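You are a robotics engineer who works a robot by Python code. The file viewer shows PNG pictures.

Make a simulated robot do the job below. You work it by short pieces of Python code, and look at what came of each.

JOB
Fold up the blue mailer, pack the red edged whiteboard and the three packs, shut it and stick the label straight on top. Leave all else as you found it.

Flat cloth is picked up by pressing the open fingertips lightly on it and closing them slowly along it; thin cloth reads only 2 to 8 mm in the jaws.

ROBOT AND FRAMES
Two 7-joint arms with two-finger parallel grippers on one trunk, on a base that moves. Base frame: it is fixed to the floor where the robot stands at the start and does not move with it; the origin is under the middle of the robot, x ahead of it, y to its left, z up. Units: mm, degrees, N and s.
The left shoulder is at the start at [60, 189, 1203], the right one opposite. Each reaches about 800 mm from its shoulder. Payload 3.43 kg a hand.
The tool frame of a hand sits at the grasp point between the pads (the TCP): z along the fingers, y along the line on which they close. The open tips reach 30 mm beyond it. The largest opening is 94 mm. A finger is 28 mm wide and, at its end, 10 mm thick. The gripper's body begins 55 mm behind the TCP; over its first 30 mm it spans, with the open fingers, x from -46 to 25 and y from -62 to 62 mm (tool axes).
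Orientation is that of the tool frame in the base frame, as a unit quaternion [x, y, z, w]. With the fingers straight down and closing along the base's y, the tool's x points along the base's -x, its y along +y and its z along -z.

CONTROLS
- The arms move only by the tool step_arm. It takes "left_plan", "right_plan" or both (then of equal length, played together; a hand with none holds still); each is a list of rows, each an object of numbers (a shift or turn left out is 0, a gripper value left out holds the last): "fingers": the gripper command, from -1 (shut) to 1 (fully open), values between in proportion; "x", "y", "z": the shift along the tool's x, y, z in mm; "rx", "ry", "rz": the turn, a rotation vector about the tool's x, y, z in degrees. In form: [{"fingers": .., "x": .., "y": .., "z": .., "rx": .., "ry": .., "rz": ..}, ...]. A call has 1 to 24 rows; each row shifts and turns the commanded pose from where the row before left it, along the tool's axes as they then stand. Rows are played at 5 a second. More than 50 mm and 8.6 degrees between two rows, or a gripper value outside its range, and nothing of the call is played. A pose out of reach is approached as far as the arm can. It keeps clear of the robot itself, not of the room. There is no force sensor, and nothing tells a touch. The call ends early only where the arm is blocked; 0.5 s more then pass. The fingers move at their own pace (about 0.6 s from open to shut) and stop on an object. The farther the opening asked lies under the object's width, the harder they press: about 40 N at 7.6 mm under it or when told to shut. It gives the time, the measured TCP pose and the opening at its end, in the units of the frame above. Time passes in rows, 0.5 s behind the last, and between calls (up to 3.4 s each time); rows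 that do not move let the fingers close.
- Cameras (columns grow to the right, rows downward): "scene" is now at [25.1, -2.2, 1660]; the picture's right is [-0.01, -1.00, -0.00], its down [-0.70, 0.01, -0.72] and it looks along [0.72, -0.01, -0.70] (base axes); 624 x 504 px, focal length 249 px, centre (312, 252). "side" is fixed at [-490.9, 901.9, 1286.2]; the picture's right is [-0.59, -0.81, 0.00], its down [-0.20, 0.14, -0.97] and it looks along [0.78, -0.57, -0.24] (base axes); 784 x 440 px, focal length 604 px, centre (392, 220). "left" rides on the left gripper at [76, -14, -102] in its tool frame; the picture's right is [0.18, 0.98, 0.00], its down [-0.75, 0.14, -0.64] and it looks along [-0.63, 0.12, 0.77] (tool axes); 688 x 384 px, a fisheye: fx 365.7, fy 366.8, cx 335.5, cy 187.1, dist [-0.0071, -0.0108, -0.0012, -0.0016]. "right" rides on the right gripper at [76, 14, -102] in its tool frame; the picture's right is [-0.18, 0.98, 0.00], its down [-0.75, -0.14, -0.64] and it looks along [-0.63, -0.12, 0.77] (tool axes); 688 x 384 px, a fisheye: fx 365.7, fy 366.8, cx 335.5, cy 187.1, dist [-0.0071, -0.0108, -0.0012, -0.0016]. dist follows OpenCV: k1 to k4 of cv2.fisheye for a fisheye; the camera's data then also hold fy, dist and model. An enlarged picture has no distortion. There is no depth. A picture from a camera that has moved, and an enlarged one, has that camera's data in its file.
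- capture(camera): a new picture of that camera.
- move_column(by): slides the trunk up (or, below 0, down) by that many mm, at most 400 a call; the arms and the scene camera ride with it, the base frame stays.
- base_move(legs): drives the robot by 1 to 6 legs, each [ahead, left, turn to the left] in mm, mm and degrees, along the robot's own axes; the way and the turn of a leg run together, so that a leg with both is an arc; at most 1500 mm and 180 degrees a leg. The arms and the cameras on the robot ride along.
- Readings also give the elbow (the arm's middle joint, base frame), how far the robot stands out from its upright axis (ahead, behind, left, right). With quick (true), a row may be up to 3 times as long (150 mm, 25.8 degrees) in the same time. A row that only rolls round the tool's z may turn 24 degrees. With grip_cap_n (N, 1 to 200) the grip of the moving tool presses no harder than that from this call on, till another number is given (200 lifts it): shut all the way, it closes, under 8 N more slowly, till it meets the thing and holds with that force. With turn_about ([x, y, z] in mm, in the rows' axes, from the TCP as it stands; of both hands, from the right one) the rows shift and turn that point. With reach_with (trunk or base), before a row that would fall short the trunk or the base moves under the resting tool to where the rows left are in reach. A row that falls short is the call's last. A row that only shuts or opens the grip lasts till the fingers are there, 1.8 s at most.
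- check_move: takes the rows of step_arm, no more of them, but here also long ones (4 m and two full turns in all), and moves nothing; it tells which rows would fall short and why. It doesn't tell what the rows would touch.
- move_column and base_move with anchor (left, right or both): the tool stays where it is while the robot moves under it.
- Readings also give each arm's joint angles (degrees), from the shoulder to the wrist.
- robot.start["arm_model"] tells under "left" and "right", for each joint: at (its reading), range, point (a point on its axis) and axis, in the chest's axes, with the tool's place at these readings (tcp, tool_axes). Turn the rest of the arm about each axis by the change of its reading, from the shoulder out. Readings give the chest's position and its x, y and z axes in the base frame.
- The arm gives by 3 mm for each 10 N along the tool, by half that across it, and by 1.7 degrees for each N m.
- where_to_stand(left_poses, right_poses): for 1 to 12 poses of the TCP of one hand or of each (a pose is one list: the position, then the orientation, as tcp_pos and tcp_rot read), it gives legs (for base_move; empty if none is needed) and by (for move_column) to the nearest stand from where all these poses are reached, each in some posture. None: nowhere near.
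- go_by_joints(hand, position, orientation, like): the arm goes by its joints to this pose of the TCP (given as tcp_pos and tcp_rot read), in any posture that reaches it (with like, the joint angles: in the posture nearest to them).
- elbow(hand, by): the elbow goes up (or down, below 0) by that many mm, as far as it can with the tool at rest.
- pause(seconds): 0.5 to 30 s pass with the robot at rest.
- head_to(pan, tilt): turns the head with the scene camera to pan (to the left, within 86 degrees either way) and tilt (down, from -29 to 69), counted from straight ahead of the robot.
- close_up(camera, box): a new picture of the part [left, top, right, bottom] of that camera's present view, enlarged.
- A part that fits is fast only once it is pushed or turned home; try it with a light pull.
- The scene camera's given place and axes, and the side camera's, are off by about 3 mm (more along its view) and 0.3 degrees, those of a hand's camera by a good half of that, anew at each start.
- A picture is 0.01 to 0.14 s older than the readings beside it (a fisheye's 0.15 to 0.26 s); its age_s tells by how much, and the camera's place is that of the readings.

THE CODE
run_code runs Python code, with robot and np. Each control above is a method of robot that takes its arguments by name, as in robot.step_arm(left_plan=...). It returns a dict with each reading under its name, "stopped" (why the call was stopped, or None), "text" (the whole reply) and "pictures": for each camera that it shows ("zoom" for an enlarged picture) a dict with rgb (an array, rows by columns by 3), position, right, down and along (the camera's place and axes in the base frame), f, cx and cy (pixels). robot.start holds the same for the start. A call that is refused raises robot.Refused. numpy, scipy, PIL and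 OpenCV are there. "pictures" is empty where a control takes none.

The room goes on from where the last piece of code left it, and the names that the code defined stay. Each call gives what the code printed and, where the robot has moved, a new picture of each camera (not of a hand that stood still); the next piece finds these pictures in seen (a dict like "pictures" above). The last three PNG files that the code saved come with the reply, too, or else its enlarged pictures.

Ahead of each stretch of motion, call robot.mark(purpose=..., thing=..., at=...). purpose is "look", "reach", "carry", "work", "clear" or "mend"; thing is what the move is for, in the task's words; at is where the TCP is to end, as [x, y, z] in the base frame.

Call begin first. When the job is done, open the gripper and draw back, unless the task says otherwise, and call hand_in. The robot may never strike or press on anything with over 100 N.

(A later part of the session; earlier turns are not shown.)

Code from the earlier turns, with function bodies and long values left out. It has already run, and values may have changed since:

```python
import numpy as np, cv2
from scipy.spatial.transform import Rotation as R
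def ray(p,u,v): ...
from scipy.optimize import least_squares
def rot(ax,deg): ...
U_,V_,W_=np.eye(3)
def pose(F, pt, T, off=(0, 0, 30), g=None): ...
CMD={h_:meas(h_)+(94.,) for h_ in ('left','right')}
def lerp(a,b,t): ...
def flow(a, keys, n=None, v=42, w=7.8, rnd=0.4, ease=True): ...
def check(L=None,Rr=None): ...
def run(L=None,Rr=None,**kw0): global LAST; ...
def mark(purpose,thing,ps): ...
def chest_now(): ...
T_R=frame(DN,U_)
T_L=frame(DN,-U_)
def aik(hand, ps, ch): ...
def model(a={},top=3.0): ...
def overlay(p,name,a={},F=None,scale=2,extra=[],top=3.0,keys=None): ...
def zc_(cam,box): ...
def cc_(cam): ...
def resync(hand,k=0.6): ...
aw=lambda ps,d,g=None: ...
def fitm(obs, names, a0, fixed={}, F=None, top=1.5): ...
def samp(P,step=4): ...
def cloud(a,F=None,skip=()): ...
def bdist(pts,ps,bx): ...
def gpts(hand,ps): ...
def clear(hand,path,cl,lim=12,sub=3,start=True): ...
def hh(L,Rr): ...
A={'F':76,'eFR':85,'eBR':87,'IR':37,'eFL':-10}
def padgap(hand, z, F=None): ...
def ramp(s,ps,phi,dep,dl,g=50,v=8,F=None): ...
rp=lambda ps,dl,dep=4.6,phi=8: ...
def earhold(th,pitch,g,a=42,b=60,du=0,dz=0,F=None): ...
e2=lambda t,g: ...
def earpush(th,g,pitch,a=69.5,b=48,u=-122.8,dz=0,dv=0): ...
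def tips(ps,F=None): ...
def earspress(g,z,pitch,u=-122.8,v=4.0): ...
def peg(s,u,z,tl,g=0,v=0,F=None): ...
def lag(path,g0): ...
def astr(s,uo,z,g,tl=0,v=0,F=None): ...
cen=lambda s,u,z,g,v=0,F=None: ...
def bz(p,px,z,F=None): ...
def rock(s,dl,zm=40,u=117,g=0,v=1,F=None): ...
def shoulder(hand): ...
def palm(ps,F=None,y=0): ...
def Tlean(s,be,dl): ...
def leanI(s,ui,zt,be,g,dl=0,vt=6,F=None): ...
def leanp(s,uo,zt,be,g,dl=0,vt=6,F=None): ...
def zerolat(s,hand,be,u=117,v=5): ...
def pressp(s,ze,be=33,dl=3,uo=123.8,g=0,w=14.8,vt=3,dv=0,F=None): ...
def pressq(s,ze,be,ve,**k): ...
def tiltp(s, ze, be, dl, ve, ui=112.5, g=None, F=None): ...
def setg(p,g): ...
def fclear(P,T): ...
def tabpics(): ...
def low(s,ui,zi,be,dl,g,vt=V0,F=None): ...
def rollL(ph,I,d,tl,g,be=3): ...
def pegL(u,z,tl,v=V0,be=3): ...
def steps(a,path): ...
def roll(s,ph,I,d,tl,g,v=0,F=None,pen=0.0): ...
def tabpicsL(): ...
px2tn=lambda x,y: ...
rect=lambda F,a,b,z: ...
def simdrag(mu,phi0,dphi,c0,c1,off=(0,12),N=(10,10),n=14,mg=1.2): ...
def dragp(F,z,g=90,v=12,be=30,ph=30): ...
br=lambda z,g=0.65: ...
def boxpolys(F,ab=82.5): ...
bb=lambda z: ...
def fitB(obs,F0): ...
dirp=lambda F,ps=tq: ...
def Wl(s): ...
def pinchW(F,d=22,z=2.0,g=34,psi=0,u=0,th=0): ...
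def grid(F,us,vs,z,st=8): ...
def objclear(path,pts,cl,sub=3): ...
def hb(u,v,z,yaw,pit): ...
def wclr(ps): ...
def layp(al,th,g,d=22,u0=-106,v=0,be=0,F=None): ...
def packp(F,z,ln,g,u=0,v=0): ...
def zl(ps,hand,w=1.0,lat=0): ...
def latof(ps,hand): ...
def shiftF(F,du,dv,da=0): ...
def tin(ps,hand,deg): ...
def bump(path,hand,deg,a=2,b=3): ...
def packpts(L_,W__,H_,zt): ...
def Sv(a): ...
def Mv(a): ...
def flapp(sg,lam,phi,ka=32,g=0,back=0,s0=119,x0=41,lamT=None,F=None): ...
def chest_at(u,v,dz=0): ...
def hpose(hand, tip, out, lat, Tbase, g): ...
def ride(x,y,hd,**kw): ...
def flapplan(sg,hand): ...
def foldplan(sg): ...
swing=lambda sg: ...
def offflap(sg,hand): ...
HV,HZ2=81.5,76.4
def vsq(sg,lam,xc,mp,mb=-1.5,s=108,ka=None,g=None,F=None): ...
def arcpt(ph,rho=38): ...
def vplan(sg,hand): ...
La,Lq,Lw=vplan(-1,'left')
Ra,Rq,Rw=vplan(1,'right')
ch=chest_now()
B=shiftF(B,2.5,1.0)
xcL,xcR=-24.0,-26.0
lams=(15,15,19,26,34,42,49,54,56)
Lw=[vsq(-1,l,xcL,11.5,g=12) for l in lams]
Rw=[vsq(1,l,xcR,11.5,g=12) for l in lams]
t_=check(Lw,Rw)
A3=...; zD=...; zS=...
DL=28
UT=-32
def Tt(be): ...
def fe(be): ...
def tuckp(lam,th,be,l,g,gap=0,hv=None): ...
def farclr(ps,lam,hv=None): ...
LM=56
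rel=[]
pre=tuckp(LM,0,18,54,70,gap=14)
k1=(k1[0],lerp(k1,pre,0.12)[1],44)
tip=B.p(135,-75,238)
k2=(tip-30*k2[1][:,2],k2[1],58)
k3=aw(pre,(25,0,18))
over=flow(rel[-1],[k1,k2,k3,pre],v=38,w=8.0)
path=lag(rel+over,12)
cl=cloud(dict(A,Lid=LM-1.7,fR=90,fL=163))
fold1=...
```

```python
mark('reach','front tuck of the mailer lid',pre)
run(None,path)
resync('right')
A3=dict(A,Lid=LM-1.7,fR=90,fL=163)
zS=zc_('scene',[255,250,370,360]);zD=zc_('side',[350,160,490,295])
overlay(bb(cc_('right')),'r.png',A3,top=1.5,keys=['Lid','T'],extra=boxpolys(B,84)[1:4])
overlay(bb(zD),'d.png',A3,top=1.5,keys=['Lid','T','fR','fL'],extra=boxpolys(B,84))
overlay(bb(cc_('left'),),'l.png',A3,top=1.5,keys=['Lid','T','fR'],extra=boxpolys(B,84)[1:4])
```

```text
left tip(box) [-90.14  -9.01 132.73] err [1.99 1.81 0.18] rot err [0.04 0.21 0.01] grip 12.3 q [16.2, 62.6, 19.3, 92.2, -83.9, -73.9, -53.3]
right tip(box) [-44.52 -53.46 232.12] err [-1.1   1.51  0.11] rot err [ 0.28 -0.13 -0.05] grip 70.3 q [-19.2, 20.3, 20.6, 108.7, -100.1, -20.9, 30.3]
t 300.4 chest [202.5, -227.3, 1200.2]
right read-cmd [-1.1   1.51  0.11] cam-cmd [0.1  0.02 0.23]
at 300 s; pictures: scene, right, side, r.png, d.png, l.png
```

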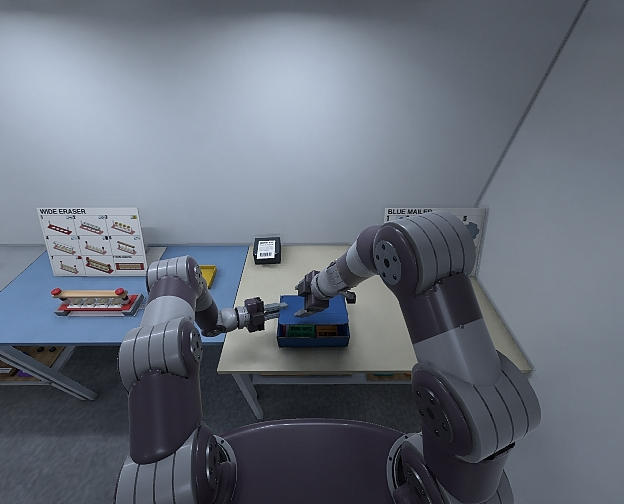

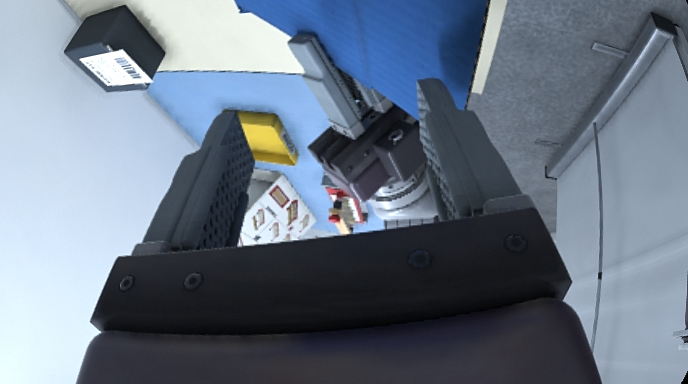

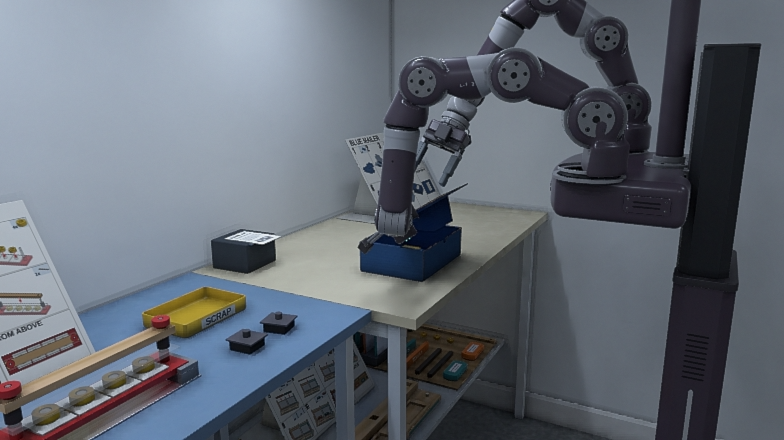

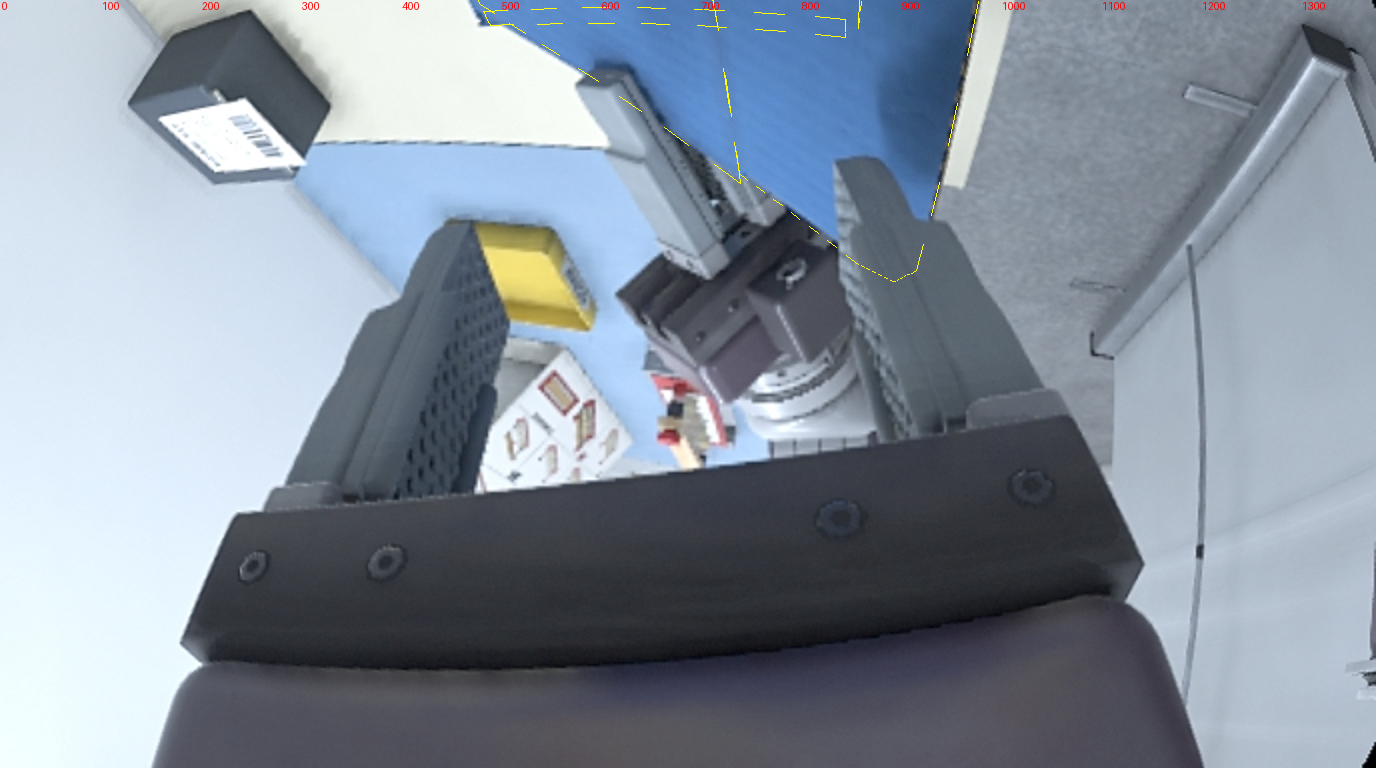

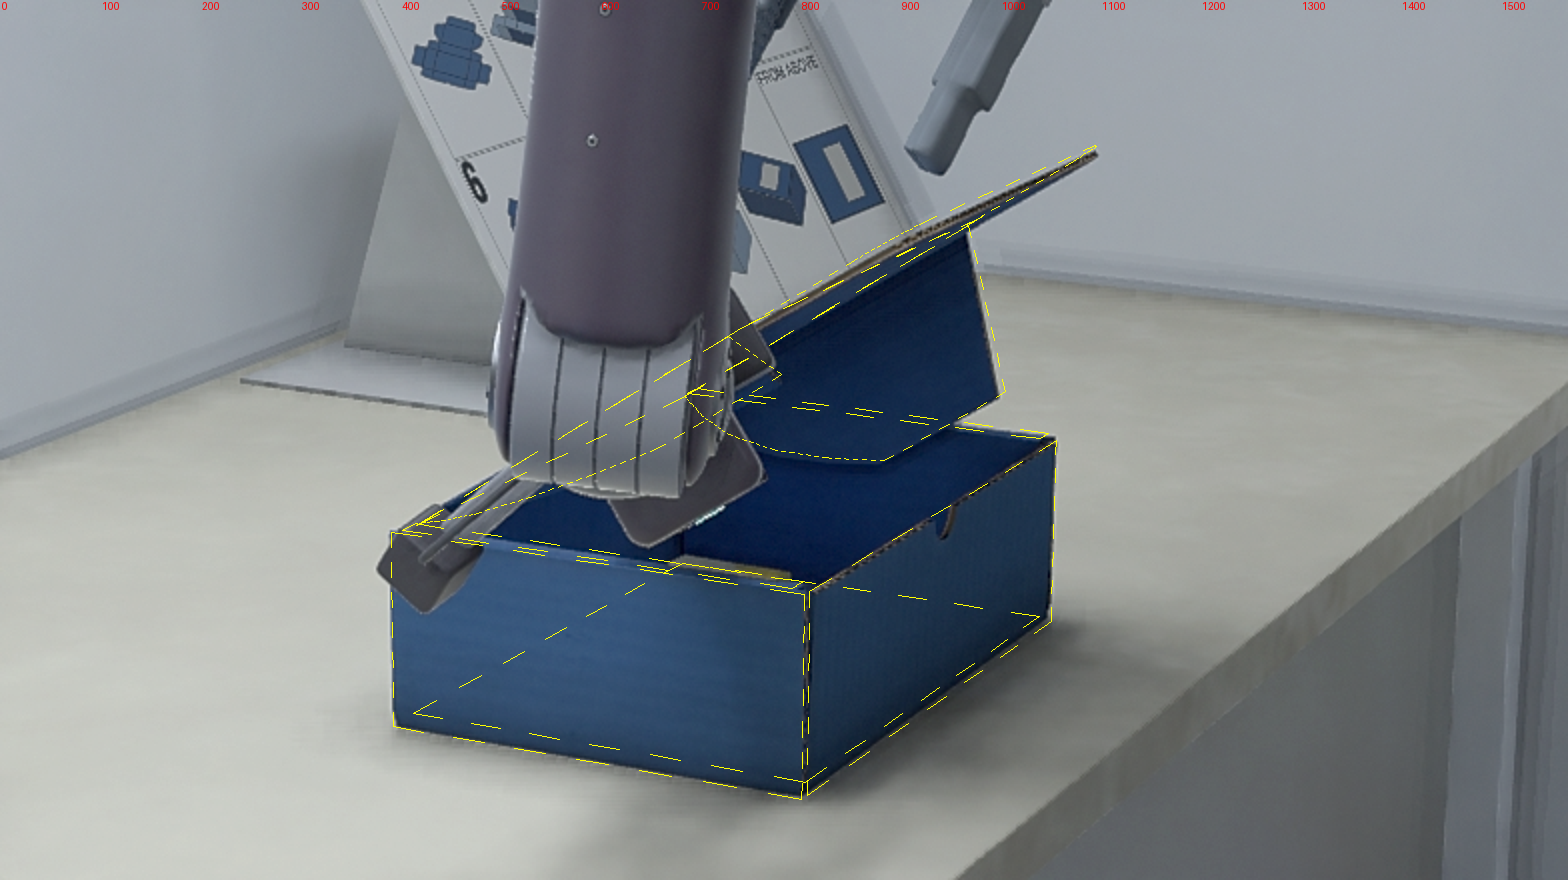

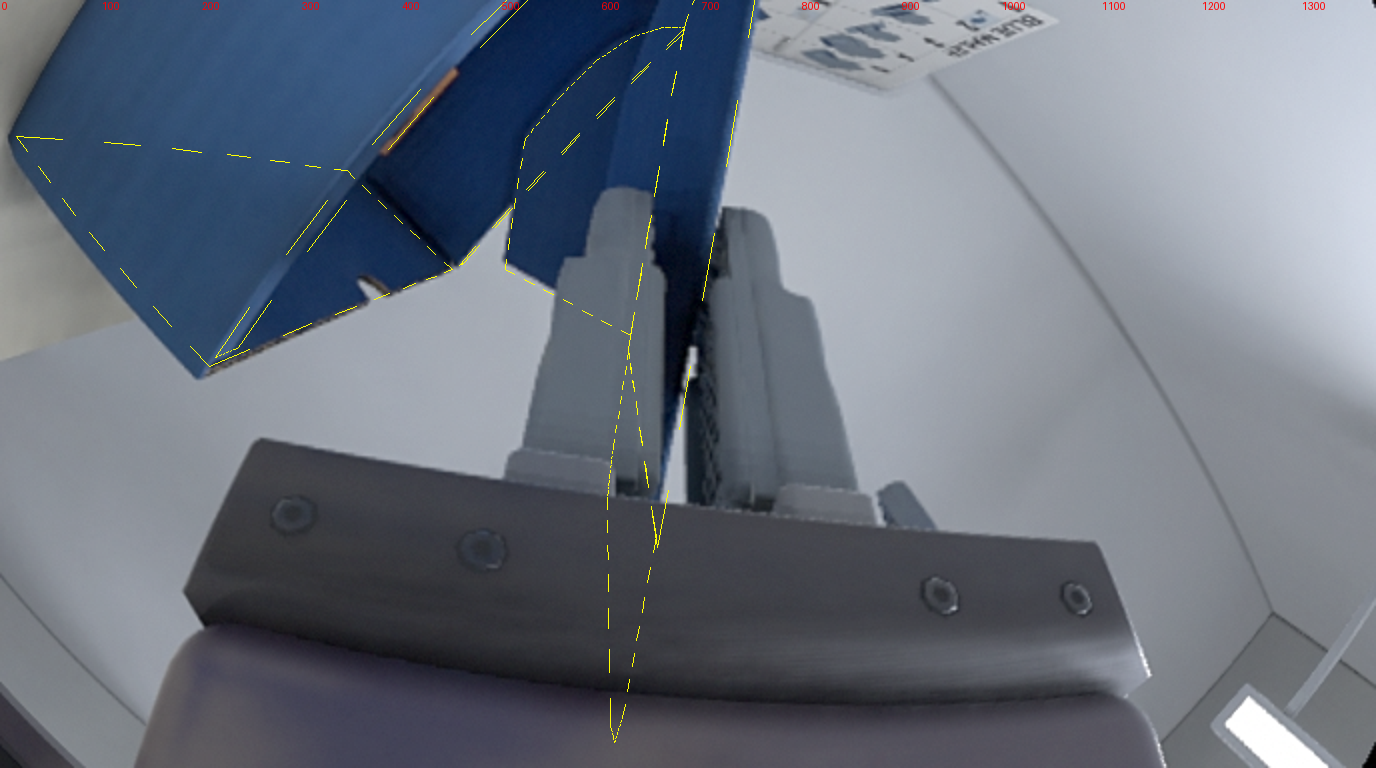

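```python
LM=56.5
fold1=[tuckp(LM,th,18,l,70,gap=gp_) for th,l,gp_ in[(0,54,4),(7,54,0),(20,53,0),(35,52,0),(50,51,0),(65,50,0),(78,50,0),(89,50,0),(96,50,0),(99,50,0)]]
mark('work','front tuck of the mailer lid: crease it',fold1[-1])
run(None,fold1)
A3=dict(A,Lid=LM-1.7,fR=93,fL=163,T=99)
zS=zc_('scene',[255,250,370,360]);zD=zc_('side',[350,160,490,295])
overlay(bb(zS),'s.png',A3,top=1.5,keys=['Lid','T'],extra=boxpolys(B,84)[1:4])
overlay(bb(zD),'d.png',A3,top=1.5,keys=['Lid','T'],extra=boxpolys(B,84))
overlay(bb(cc_('left'),),'l.png',A3,top=1.5,keys=['Lid','T'],extra=boxpolys(B,84)[1:4])
```

```text
left tip(box) [-91.1  -10.03 130.94] err [ 1.11  0.68 -1.52] rot err [0.1  0.45 0.24] grip 12.0 q [16.2, 62.6, 19.4, 92.2, -83.6, -73.8, -53.6]
right tip(box) [-43.58 -46.43 138.33] err [-0.15 -2.03  0.69] rot err [-0.31 -0.14  0.05] grip 70.3 q [-18.5, 27.0, 38.4, 93.3, -79.2, -21.6, 7.0]
t 302.7 chest [202.6, -226.8, 1200.2]
at 303 s; pictures: scene, right, side, s.png, d.png, l.png
```

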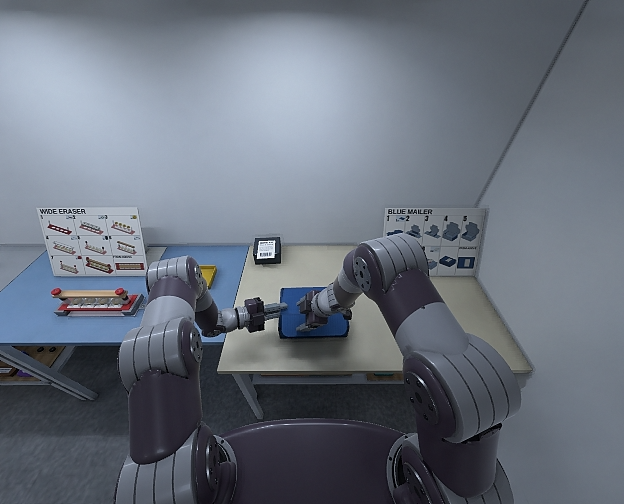

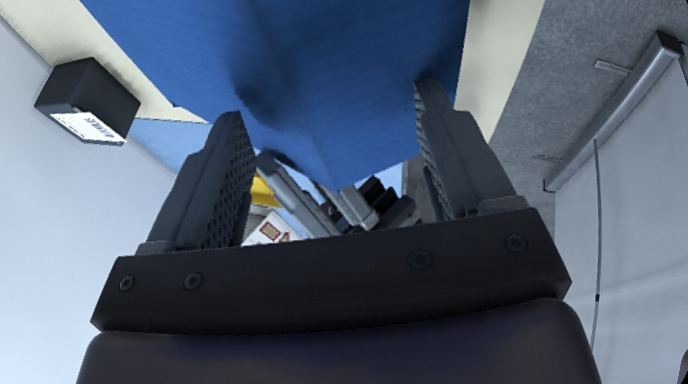

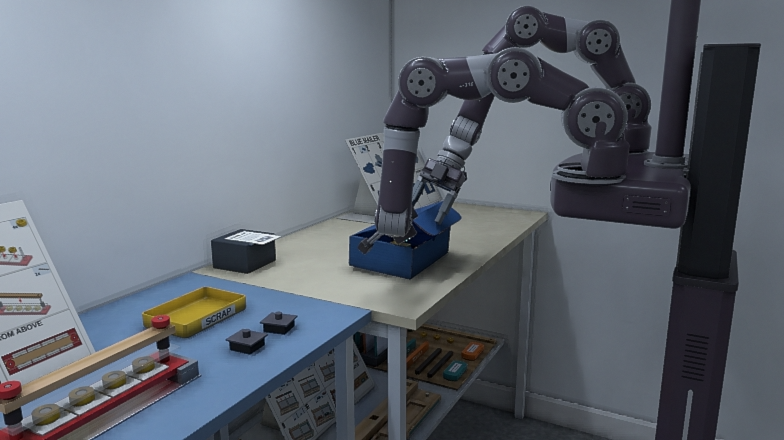

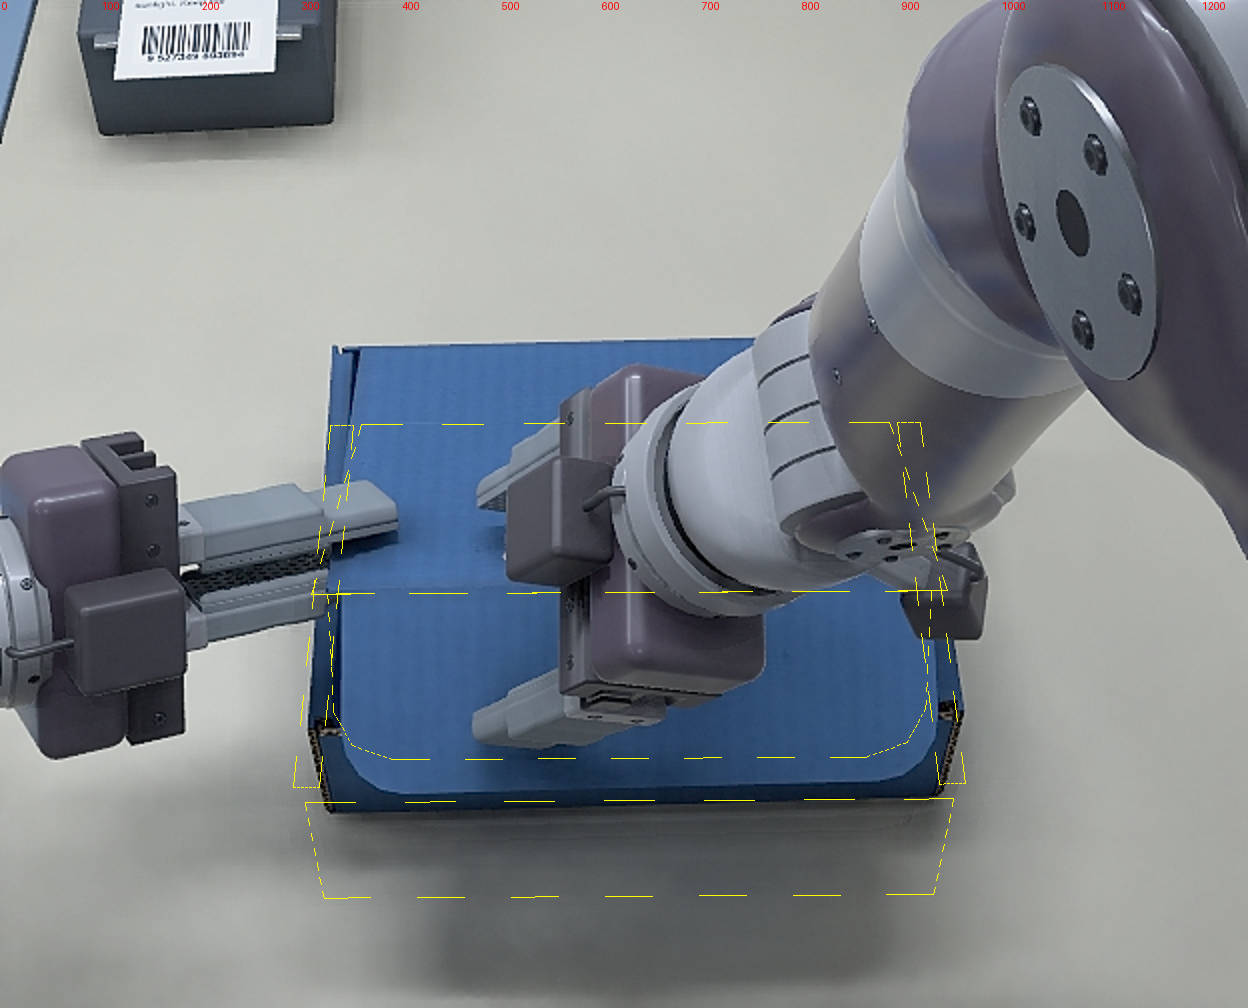

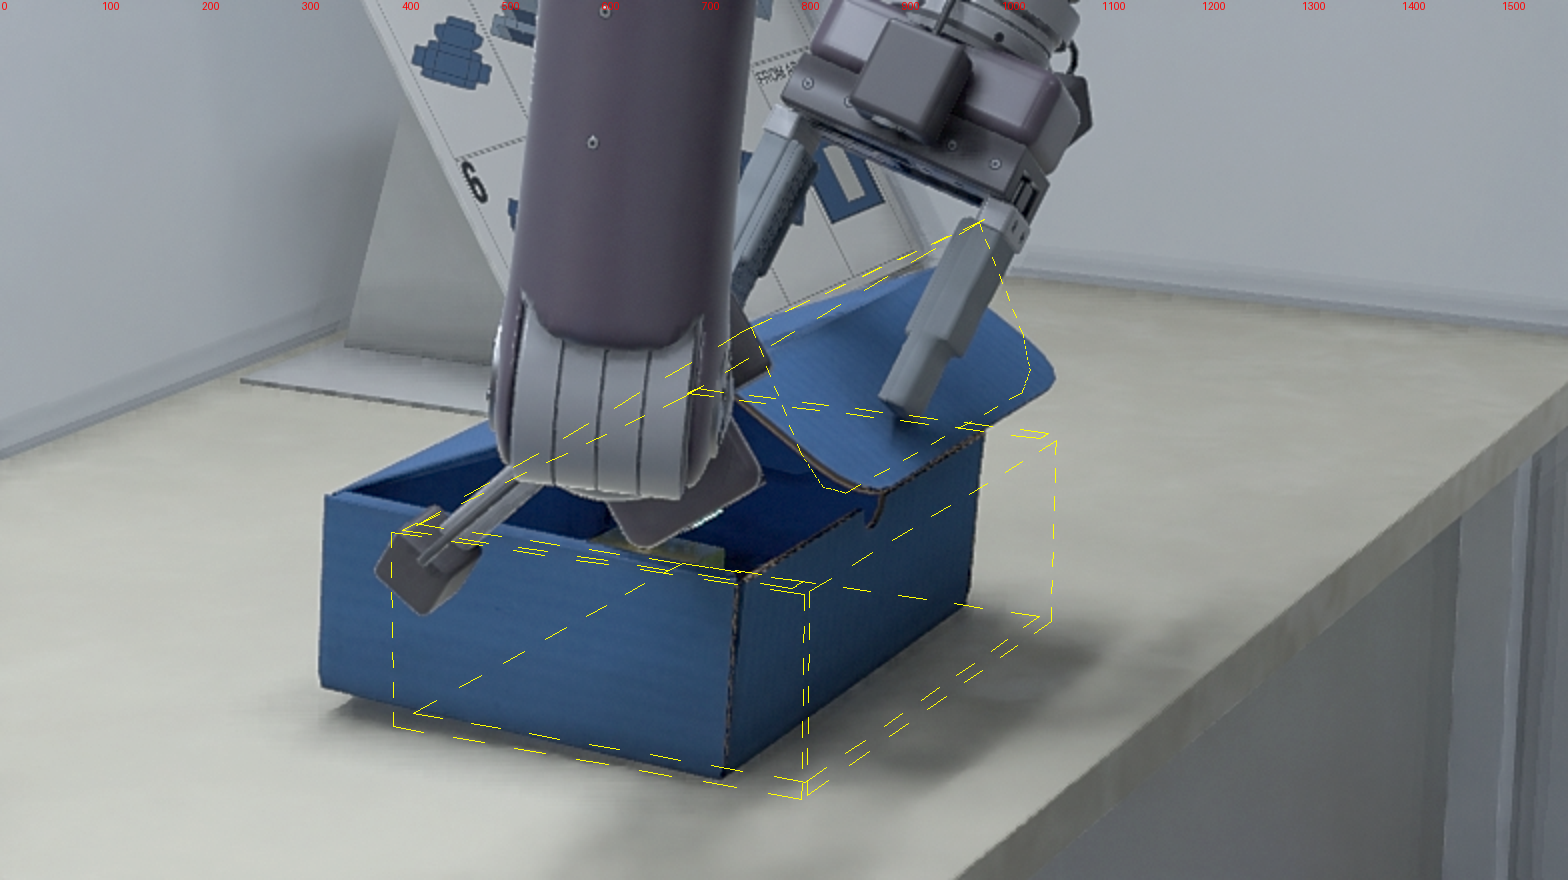

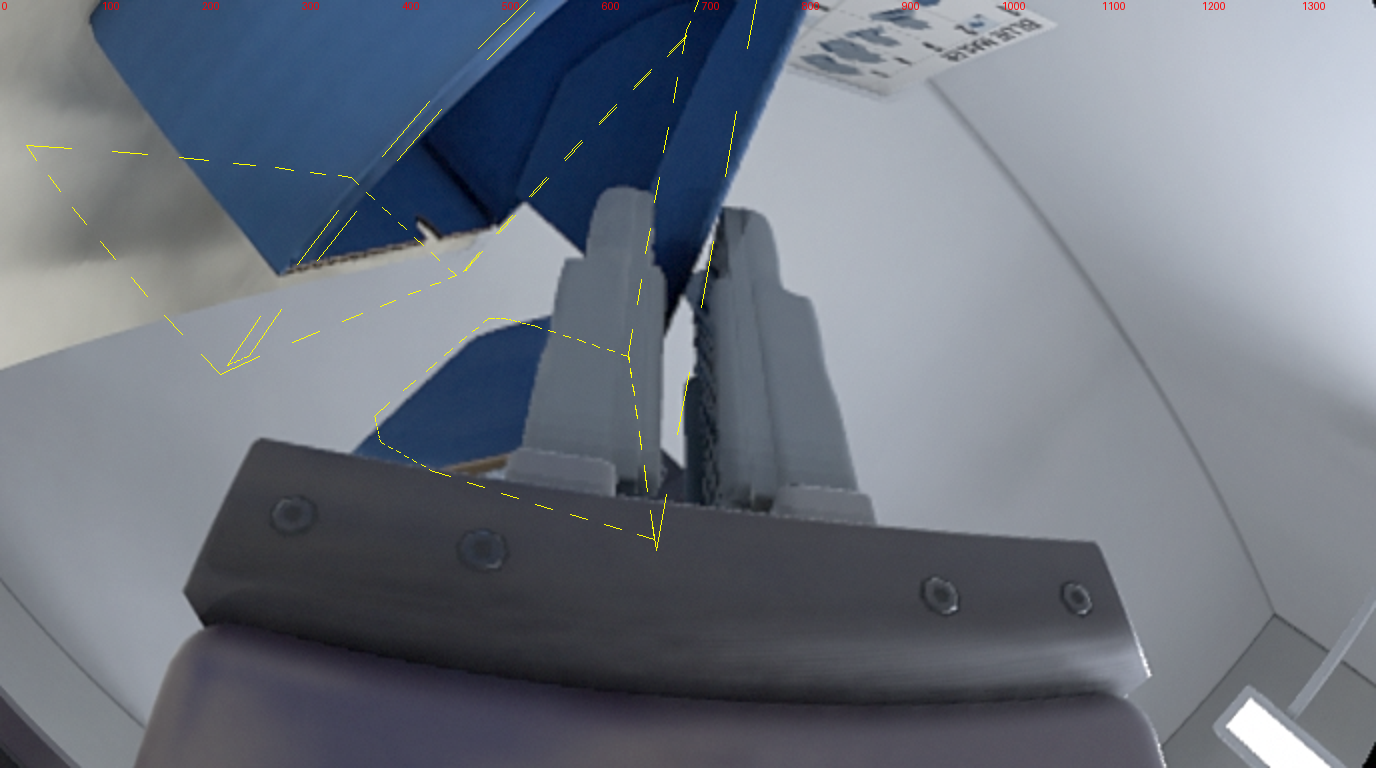

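```python
class Fr6:
    def __init__(s,F,x):
        s.O=F.p(np.array(x[:3]));s.M=F.M@R.from_rotvec(np.radians(x[3:6])).as_matrix();s.ang=F.ang+x[5]
    def p(s,*a):
        P=np.array(a[0] if len(a)==1 else a,float);return s.O+P@s.M.T
    def inv(s,P): return (np.array(P)-s.O)@s.M
    def d(s,v): return s.M@np.array(v,float)
def fit6(obs,F0):
    def f(x):
        F=Fr6(F0,x);r=[]
        for p,px,pt in obs:
            o,d=ray(p,px[0]/2,px[1]/2);r+=list(np.cross(F.p(pt)-o,d))
        return r
    s=least_squares(f,np.zeros(6));print(s.x.round(1),np.linalg.norm(s.fun.reshape(-1,3),axis=1).round(1));return Fr6(F0,s.x),s.x
ob=[(zD,(320,686),(-121.5,85,0.5)),(zD,(325,495),(-122,85,76.5)),(zD,(735,577),(-122,-85,76.5)),(zD,(724,777),(-121.5,-85,0.5)),(zD,(985,433),(120,-85,76.5)),(zD,(969,600),(119,-84.5,0.5)),
    (zS,(333,347),(-121,85,76.5)),(zS,(309,727),(-122,-85,76.5)),(zS,(329,811),(-120,-84.5,0.5)),(zS,(963,712),(122,-85,76.5)),(zS,(938,797),(120,-84.5,0.5))]
B6,x6=fit6(ob,B)
An=fitm([(zS,(640,788),'T',(3,4)),(zS,(420,587),'Lid',(2,3)),(zD,(800,446),'T',(0,7)),(zD,(1000,320),'T',(1,2)),(zD,(930,470),'T',(3,4)),(zD,(430,455),'Lid',(0,3)),(zS,(500,343),'Lid',(0,1))][:2]+[(zD,(930,470),'T',(4,5)),(zD,(430,455),'Lid',(0,3)),(zS,(500,346),'Lid',(0,1))],['B','Lid','T'],[90,65,60],F=B6) if False else None
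print(model({},1.5)['T'][:,:2])
An=fitm([(zS,(640,787),'T',(4,5)),(zS,(420,587),'Lid',(2,3)),(zD,(800,448),'T',(0,7)),(zD,(1000,322),'T',(1,2)),(zD,(960,445),'T',(4,5)),(zD,(430,456),'Lid',(0,3)),(zS,(500,347),'Lid',(0,1))],['B','Lid','T'],[90,65,60],F=B6)
A3=dict(A,fR=93,fL=160,**An)
overlay(bb(zS),'s.png',A3,F=B6,top=1.5,keys=['Lid','T'],extra=boxpolys(B6,84)[1:4])
overlay(bb(zD),'d.png',A3,F=B6,top=1.5,keys=['Lid','T'],extra=boxpolys(B6,84))
overlay(bb(cc_('left'),),'l.png',A3,F=B6,top=1.5,keys=['Lid','T','fR','fL'],extra=boxpolys(B6,84)[1:4])
```

```text
[ 0.5 35.4  5.8  3.2  0.3  1.3] [0.5 0.2 0.2 0.3 2.5 1.6 1.1 0.7 1.3 0.3 1.1]
[[-104.   321.5]
 [ 104.   321.5]
 [ 104.   370. ]
 [  98.   384. ]
 [  84.   390. ]
 [ -84.   390. ]
 [ -98.   384. ]
 [-104.   370. ]]
{'B': np.float64(90.0), 'Lid': np.float64(66.0), 'T': np.float64(55.0)} [-0.9  0.9 -0.2 -0.5 -1.3 -3.4  0.3]
at 303 s; pictures: s.png, d.png, l.png
```

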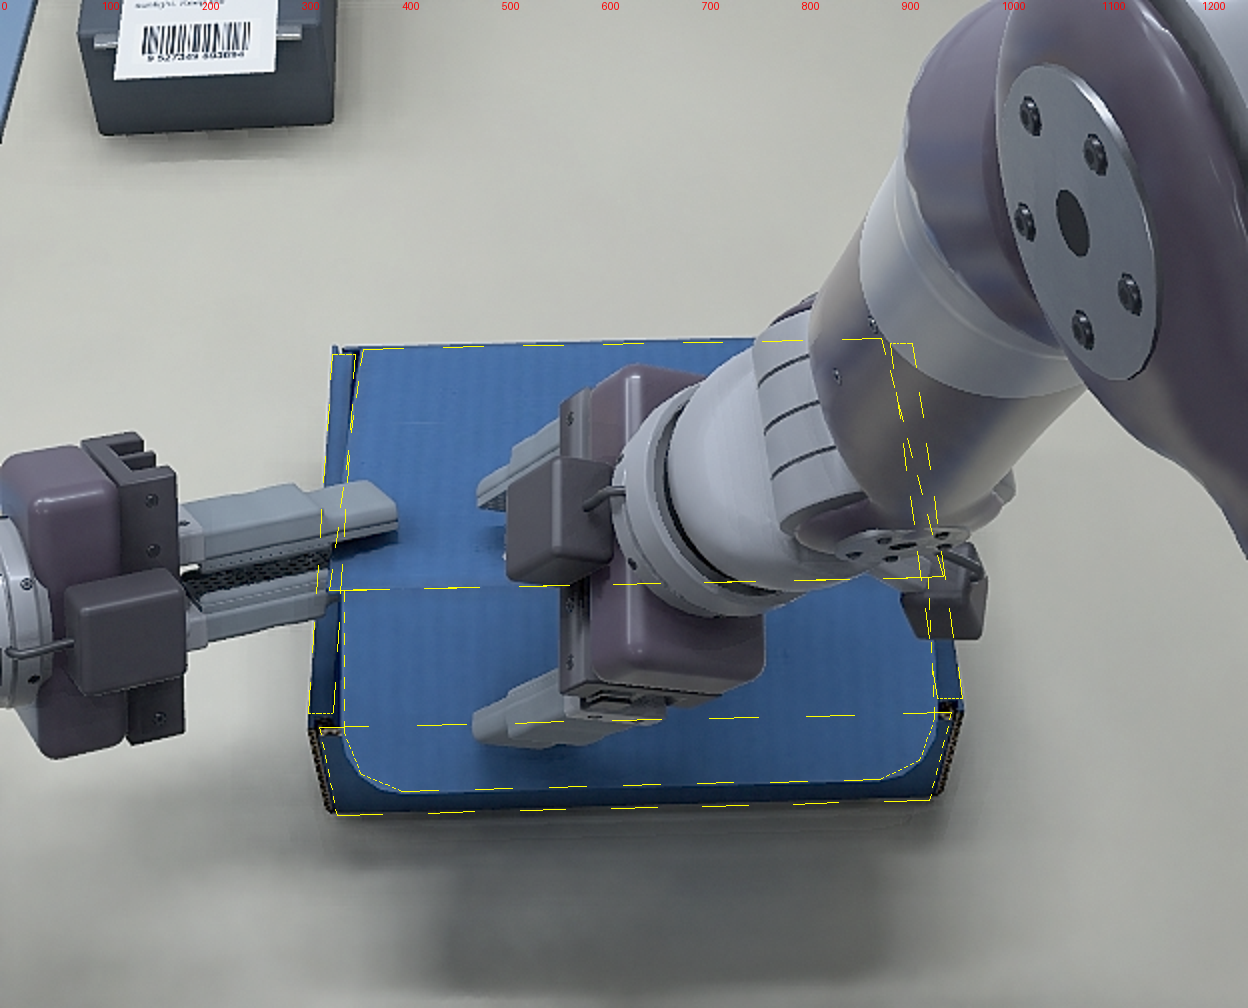

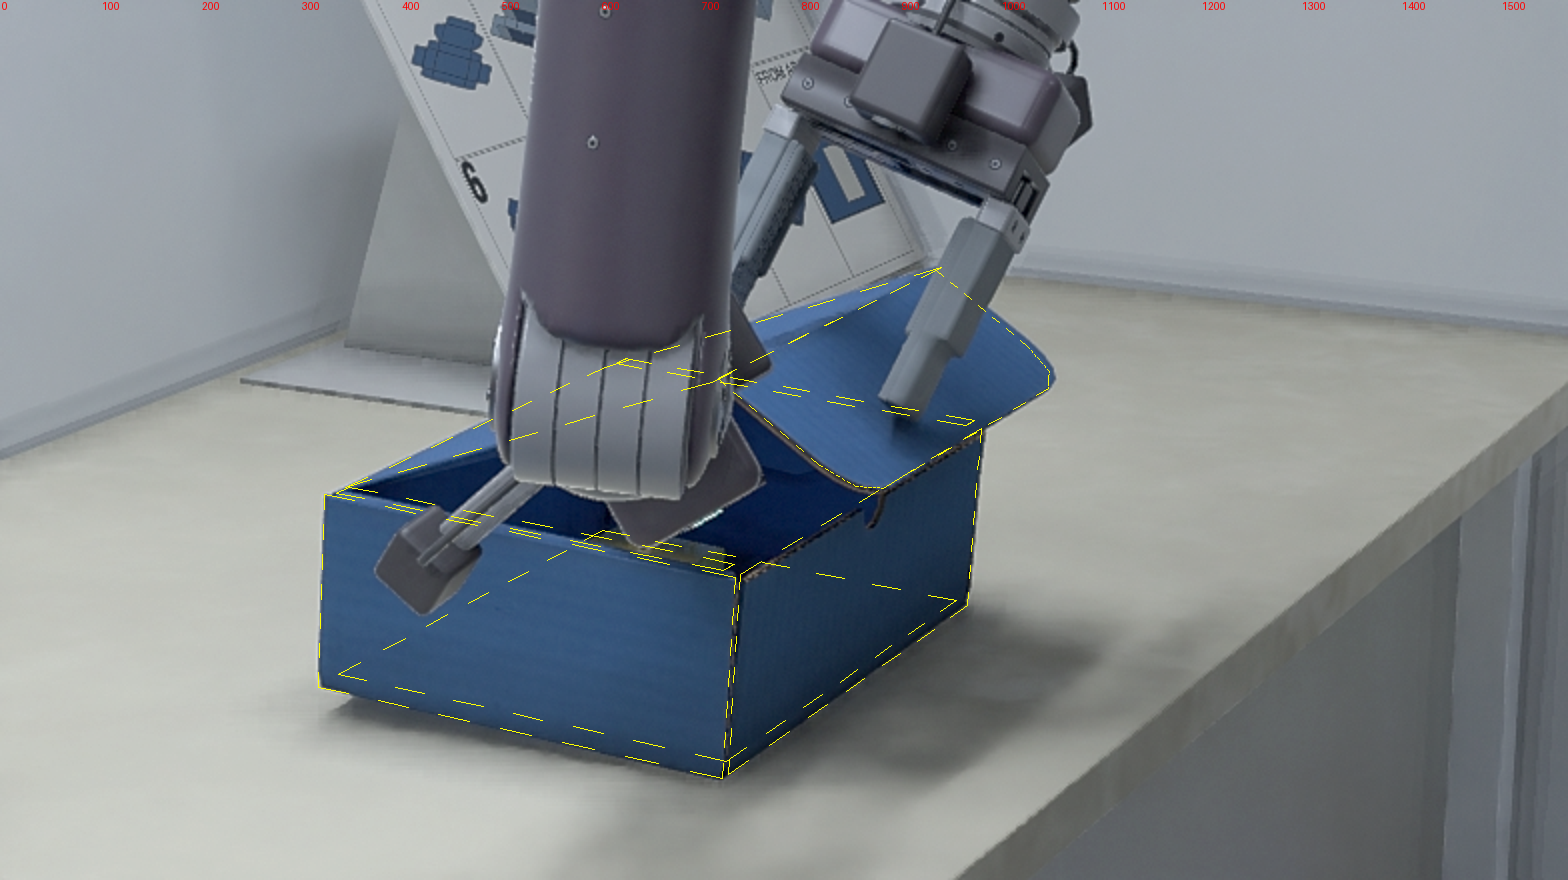

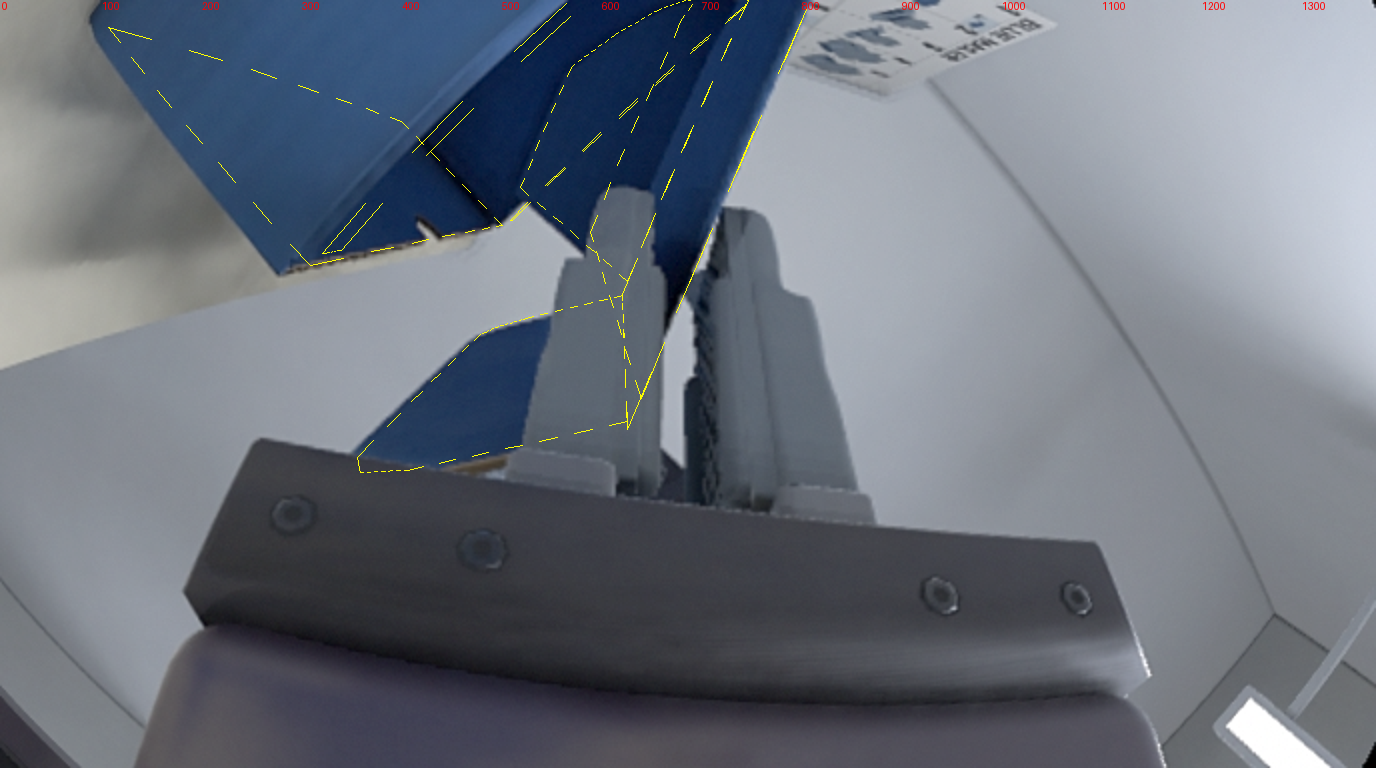

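```python
Bf=shiftF(B,0.5,37,1.3)
def spineL(F,dz=0,uc=-116,tl=24,g=80,v=0,dF=0):
    T=rot(V_,-tl)@T_L;z=77+(122+uc)*np.tan(np.radians(tl))
    ps=pose(F,(uc,v,z+dz),T,off=(-13,0,30),g=g)
    f=F.d((np.sin(np.radians(6)),0,-np.cos(np.radians(6))));t=ps[1][:,2]
    return (ps[0]+0.15*dF*(f+(f@t)*t),ps[1],g)
relL=[]
for ph,rho,mb,ds in[(150,27,-3.5,0),(132,29,-5,0),(112,30,-7,0),(95,31,-8,0)]:
    xc,mp=arcpt(ph,rho);relL.append(vsq(-1,56,xc,mp,mb,s=108+ds))
relL.append(vsq(-1,56,16,30,-10,s=110))
preL=spineL(Bf,16,-124)
k1=lerp(relL[-1],preL,0.45);tip=Bf.p(-150,-20,125);k1=(tip-30*k1[1][:,2],k1[1],58)
Lp=lag(relL+flow(relL[-1],[k1,preL],v=30,w=8.0),12)
r0=CMD['right'];r1=aw(r0,(0,-5,4))
Rp=[lerp(r0,r1,0.5),r1];Lp=[CMD['left']]+Lp
cl=cloud(dict(A,B=90,Lid=68,T=48,fR=93,fL=100),F=Bf);print(steps(CMD['left'],Lp));clear('left',Lp[5:],cl,lim=16,start=False);hh(Lp,Rp)
t_=check(Lp,Rp);ch=chest_now()
for p in Lp[5::3]+[preL,spineL(Bf)]:
    s=aik('left',p,ch);s=s[s[:,5]<0];print(len(s),s[0].round(0),s[len(s)//2].round(0),s[-1].round(0))
```

```text
[(0, 0.0), (2, 0.0), (5, 0.0), (9, 0.0), (9, 0.0), (17, 0.0), (5, 4.1), (8, 7.5), (8, 7.5), (7, 7.5), (7, 7.5), (8, 7.5), (10, 7.5), (10, 7.5), (10, 7.5), (4, 3.4)]
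left near: {('tip+', 'Lid'): (13.0, 9), ('tip+', 'fL'): (13.0, 9), ('tip-', 'SL'): (13.3, 9), ('tip+', 'SL'): (13.3, 9)}
hand-hand min 31 at 0
CHECK: every row is in reach
15 [ 22.  38.  93.  16. -97. -76. -24.] [ 22.  44.  64.  52. -94. -75. -39.] [ 22.  72.   4.  99. -90. -75. -53.]
16 [  19.   28.   93.   20. -106.  -63.   -3.] [ 19.  37.  57.  61. -98. -60. -21.] [ 19.  76. -21. 113. -91. -59. -35.]
17 [  12.   28.   93.    7. -128.  -57.   35.] [  12.   32.   62.   49. -118.  -48.   18.] [  12.   73.  -24.  109. -105.  -43.   -0.]
13 [   5.   42.   75.    5. -150.  -61.   70.] [   5.   42.   55.   37. -146.  -51.   62.] [   5.   61.    6.   79. -139.  -41.   52.]
12 [   4.   44.   71.    7. -153.  -62.   74.] [   4.   46.   48.   40. -149.  -51.   67.] [   4.   62.    6.   76. -144.  -43.   59.]
12 [   3.   47.   71.    4. -153.  -62.   74.] [   3.   47.   50.   36. -149.  -51.   67.] [   3.   61.   13.   70. -143.  -43.   60.]
at 303 s; pictures: scene, side
```

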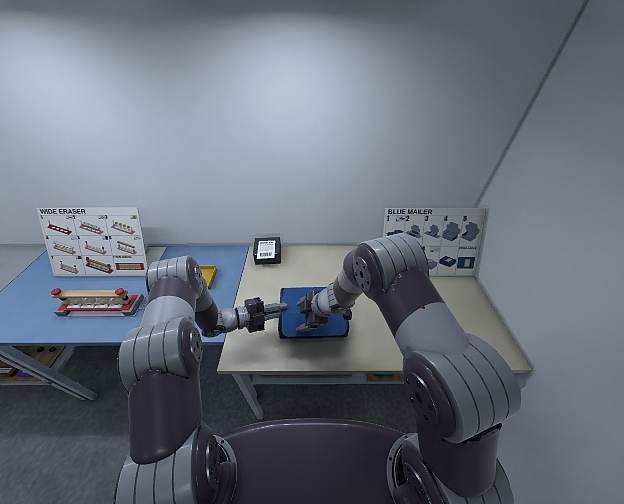

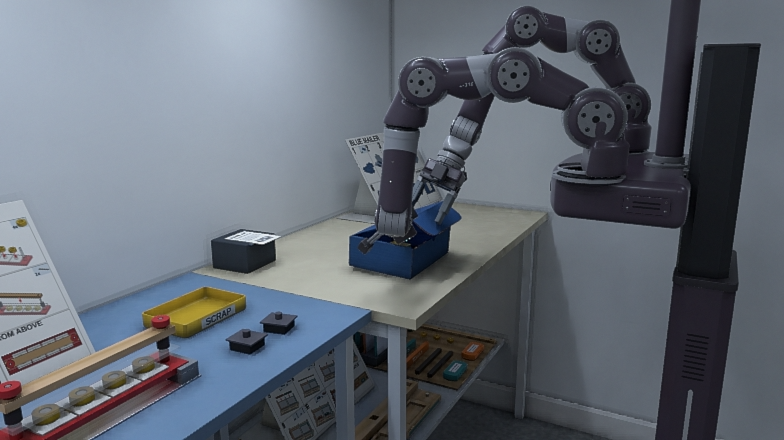

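```python
mark('mend','blue mailer: hold it by its left wall',spineL(Bf))
run(Lp,Rp)
resync('left')
zS=zc_('scene',[255,250,370,360]);zD=zc_('side',[335,165,475,295])
A3=dict(A,B=90,Lid=68,T=48,fR=93,fL=100)
overlay(bb(zS),'s.png',A3,F=Bf,top=1.5,keys=['Lid','T'],extra=boxpolys(Bf,84)[1:4])
overlay(bb(zD),'d.png',A3,F=Bf,top=1.5,keys=['Lid','T','fL'],extra=boxpolys(Bf,84))
pLc=cc_('left');overlay(bb(pLc),'l.png',A3,F=Bf,top=1.5,keys=['Lid','T','fL'],extra=boxpolys(Bf,84)[1:])
```

```text
left tip(box) [-132.52   36.79   86.52] err [ 2.76  2.76 -0.33] rot err [ 0.14 -0.14  0.21] grip 78.3 q [3.9, 66.0, -2.5, 81.7, -142.8, -42.1, 58.1]
right tip(box) [-43.84 -50.53 141.08] err [-0.39 -1.24 -0.61] rot err [-0.03 -0.1   0.09] grip 70.2 q [-18.9, 25.5, 39.3, 93.9, -78.0, -21.4, 6.2]
t 306.5 chest [202.6, -227.2, 1200.2]
left read-cmd [ 2.76  2.76 -0.33] cam-cmd [0.59 2.52 0.41]
at 307 s; pictures: scene, right, left, side, s.png, d.png, l.png
```

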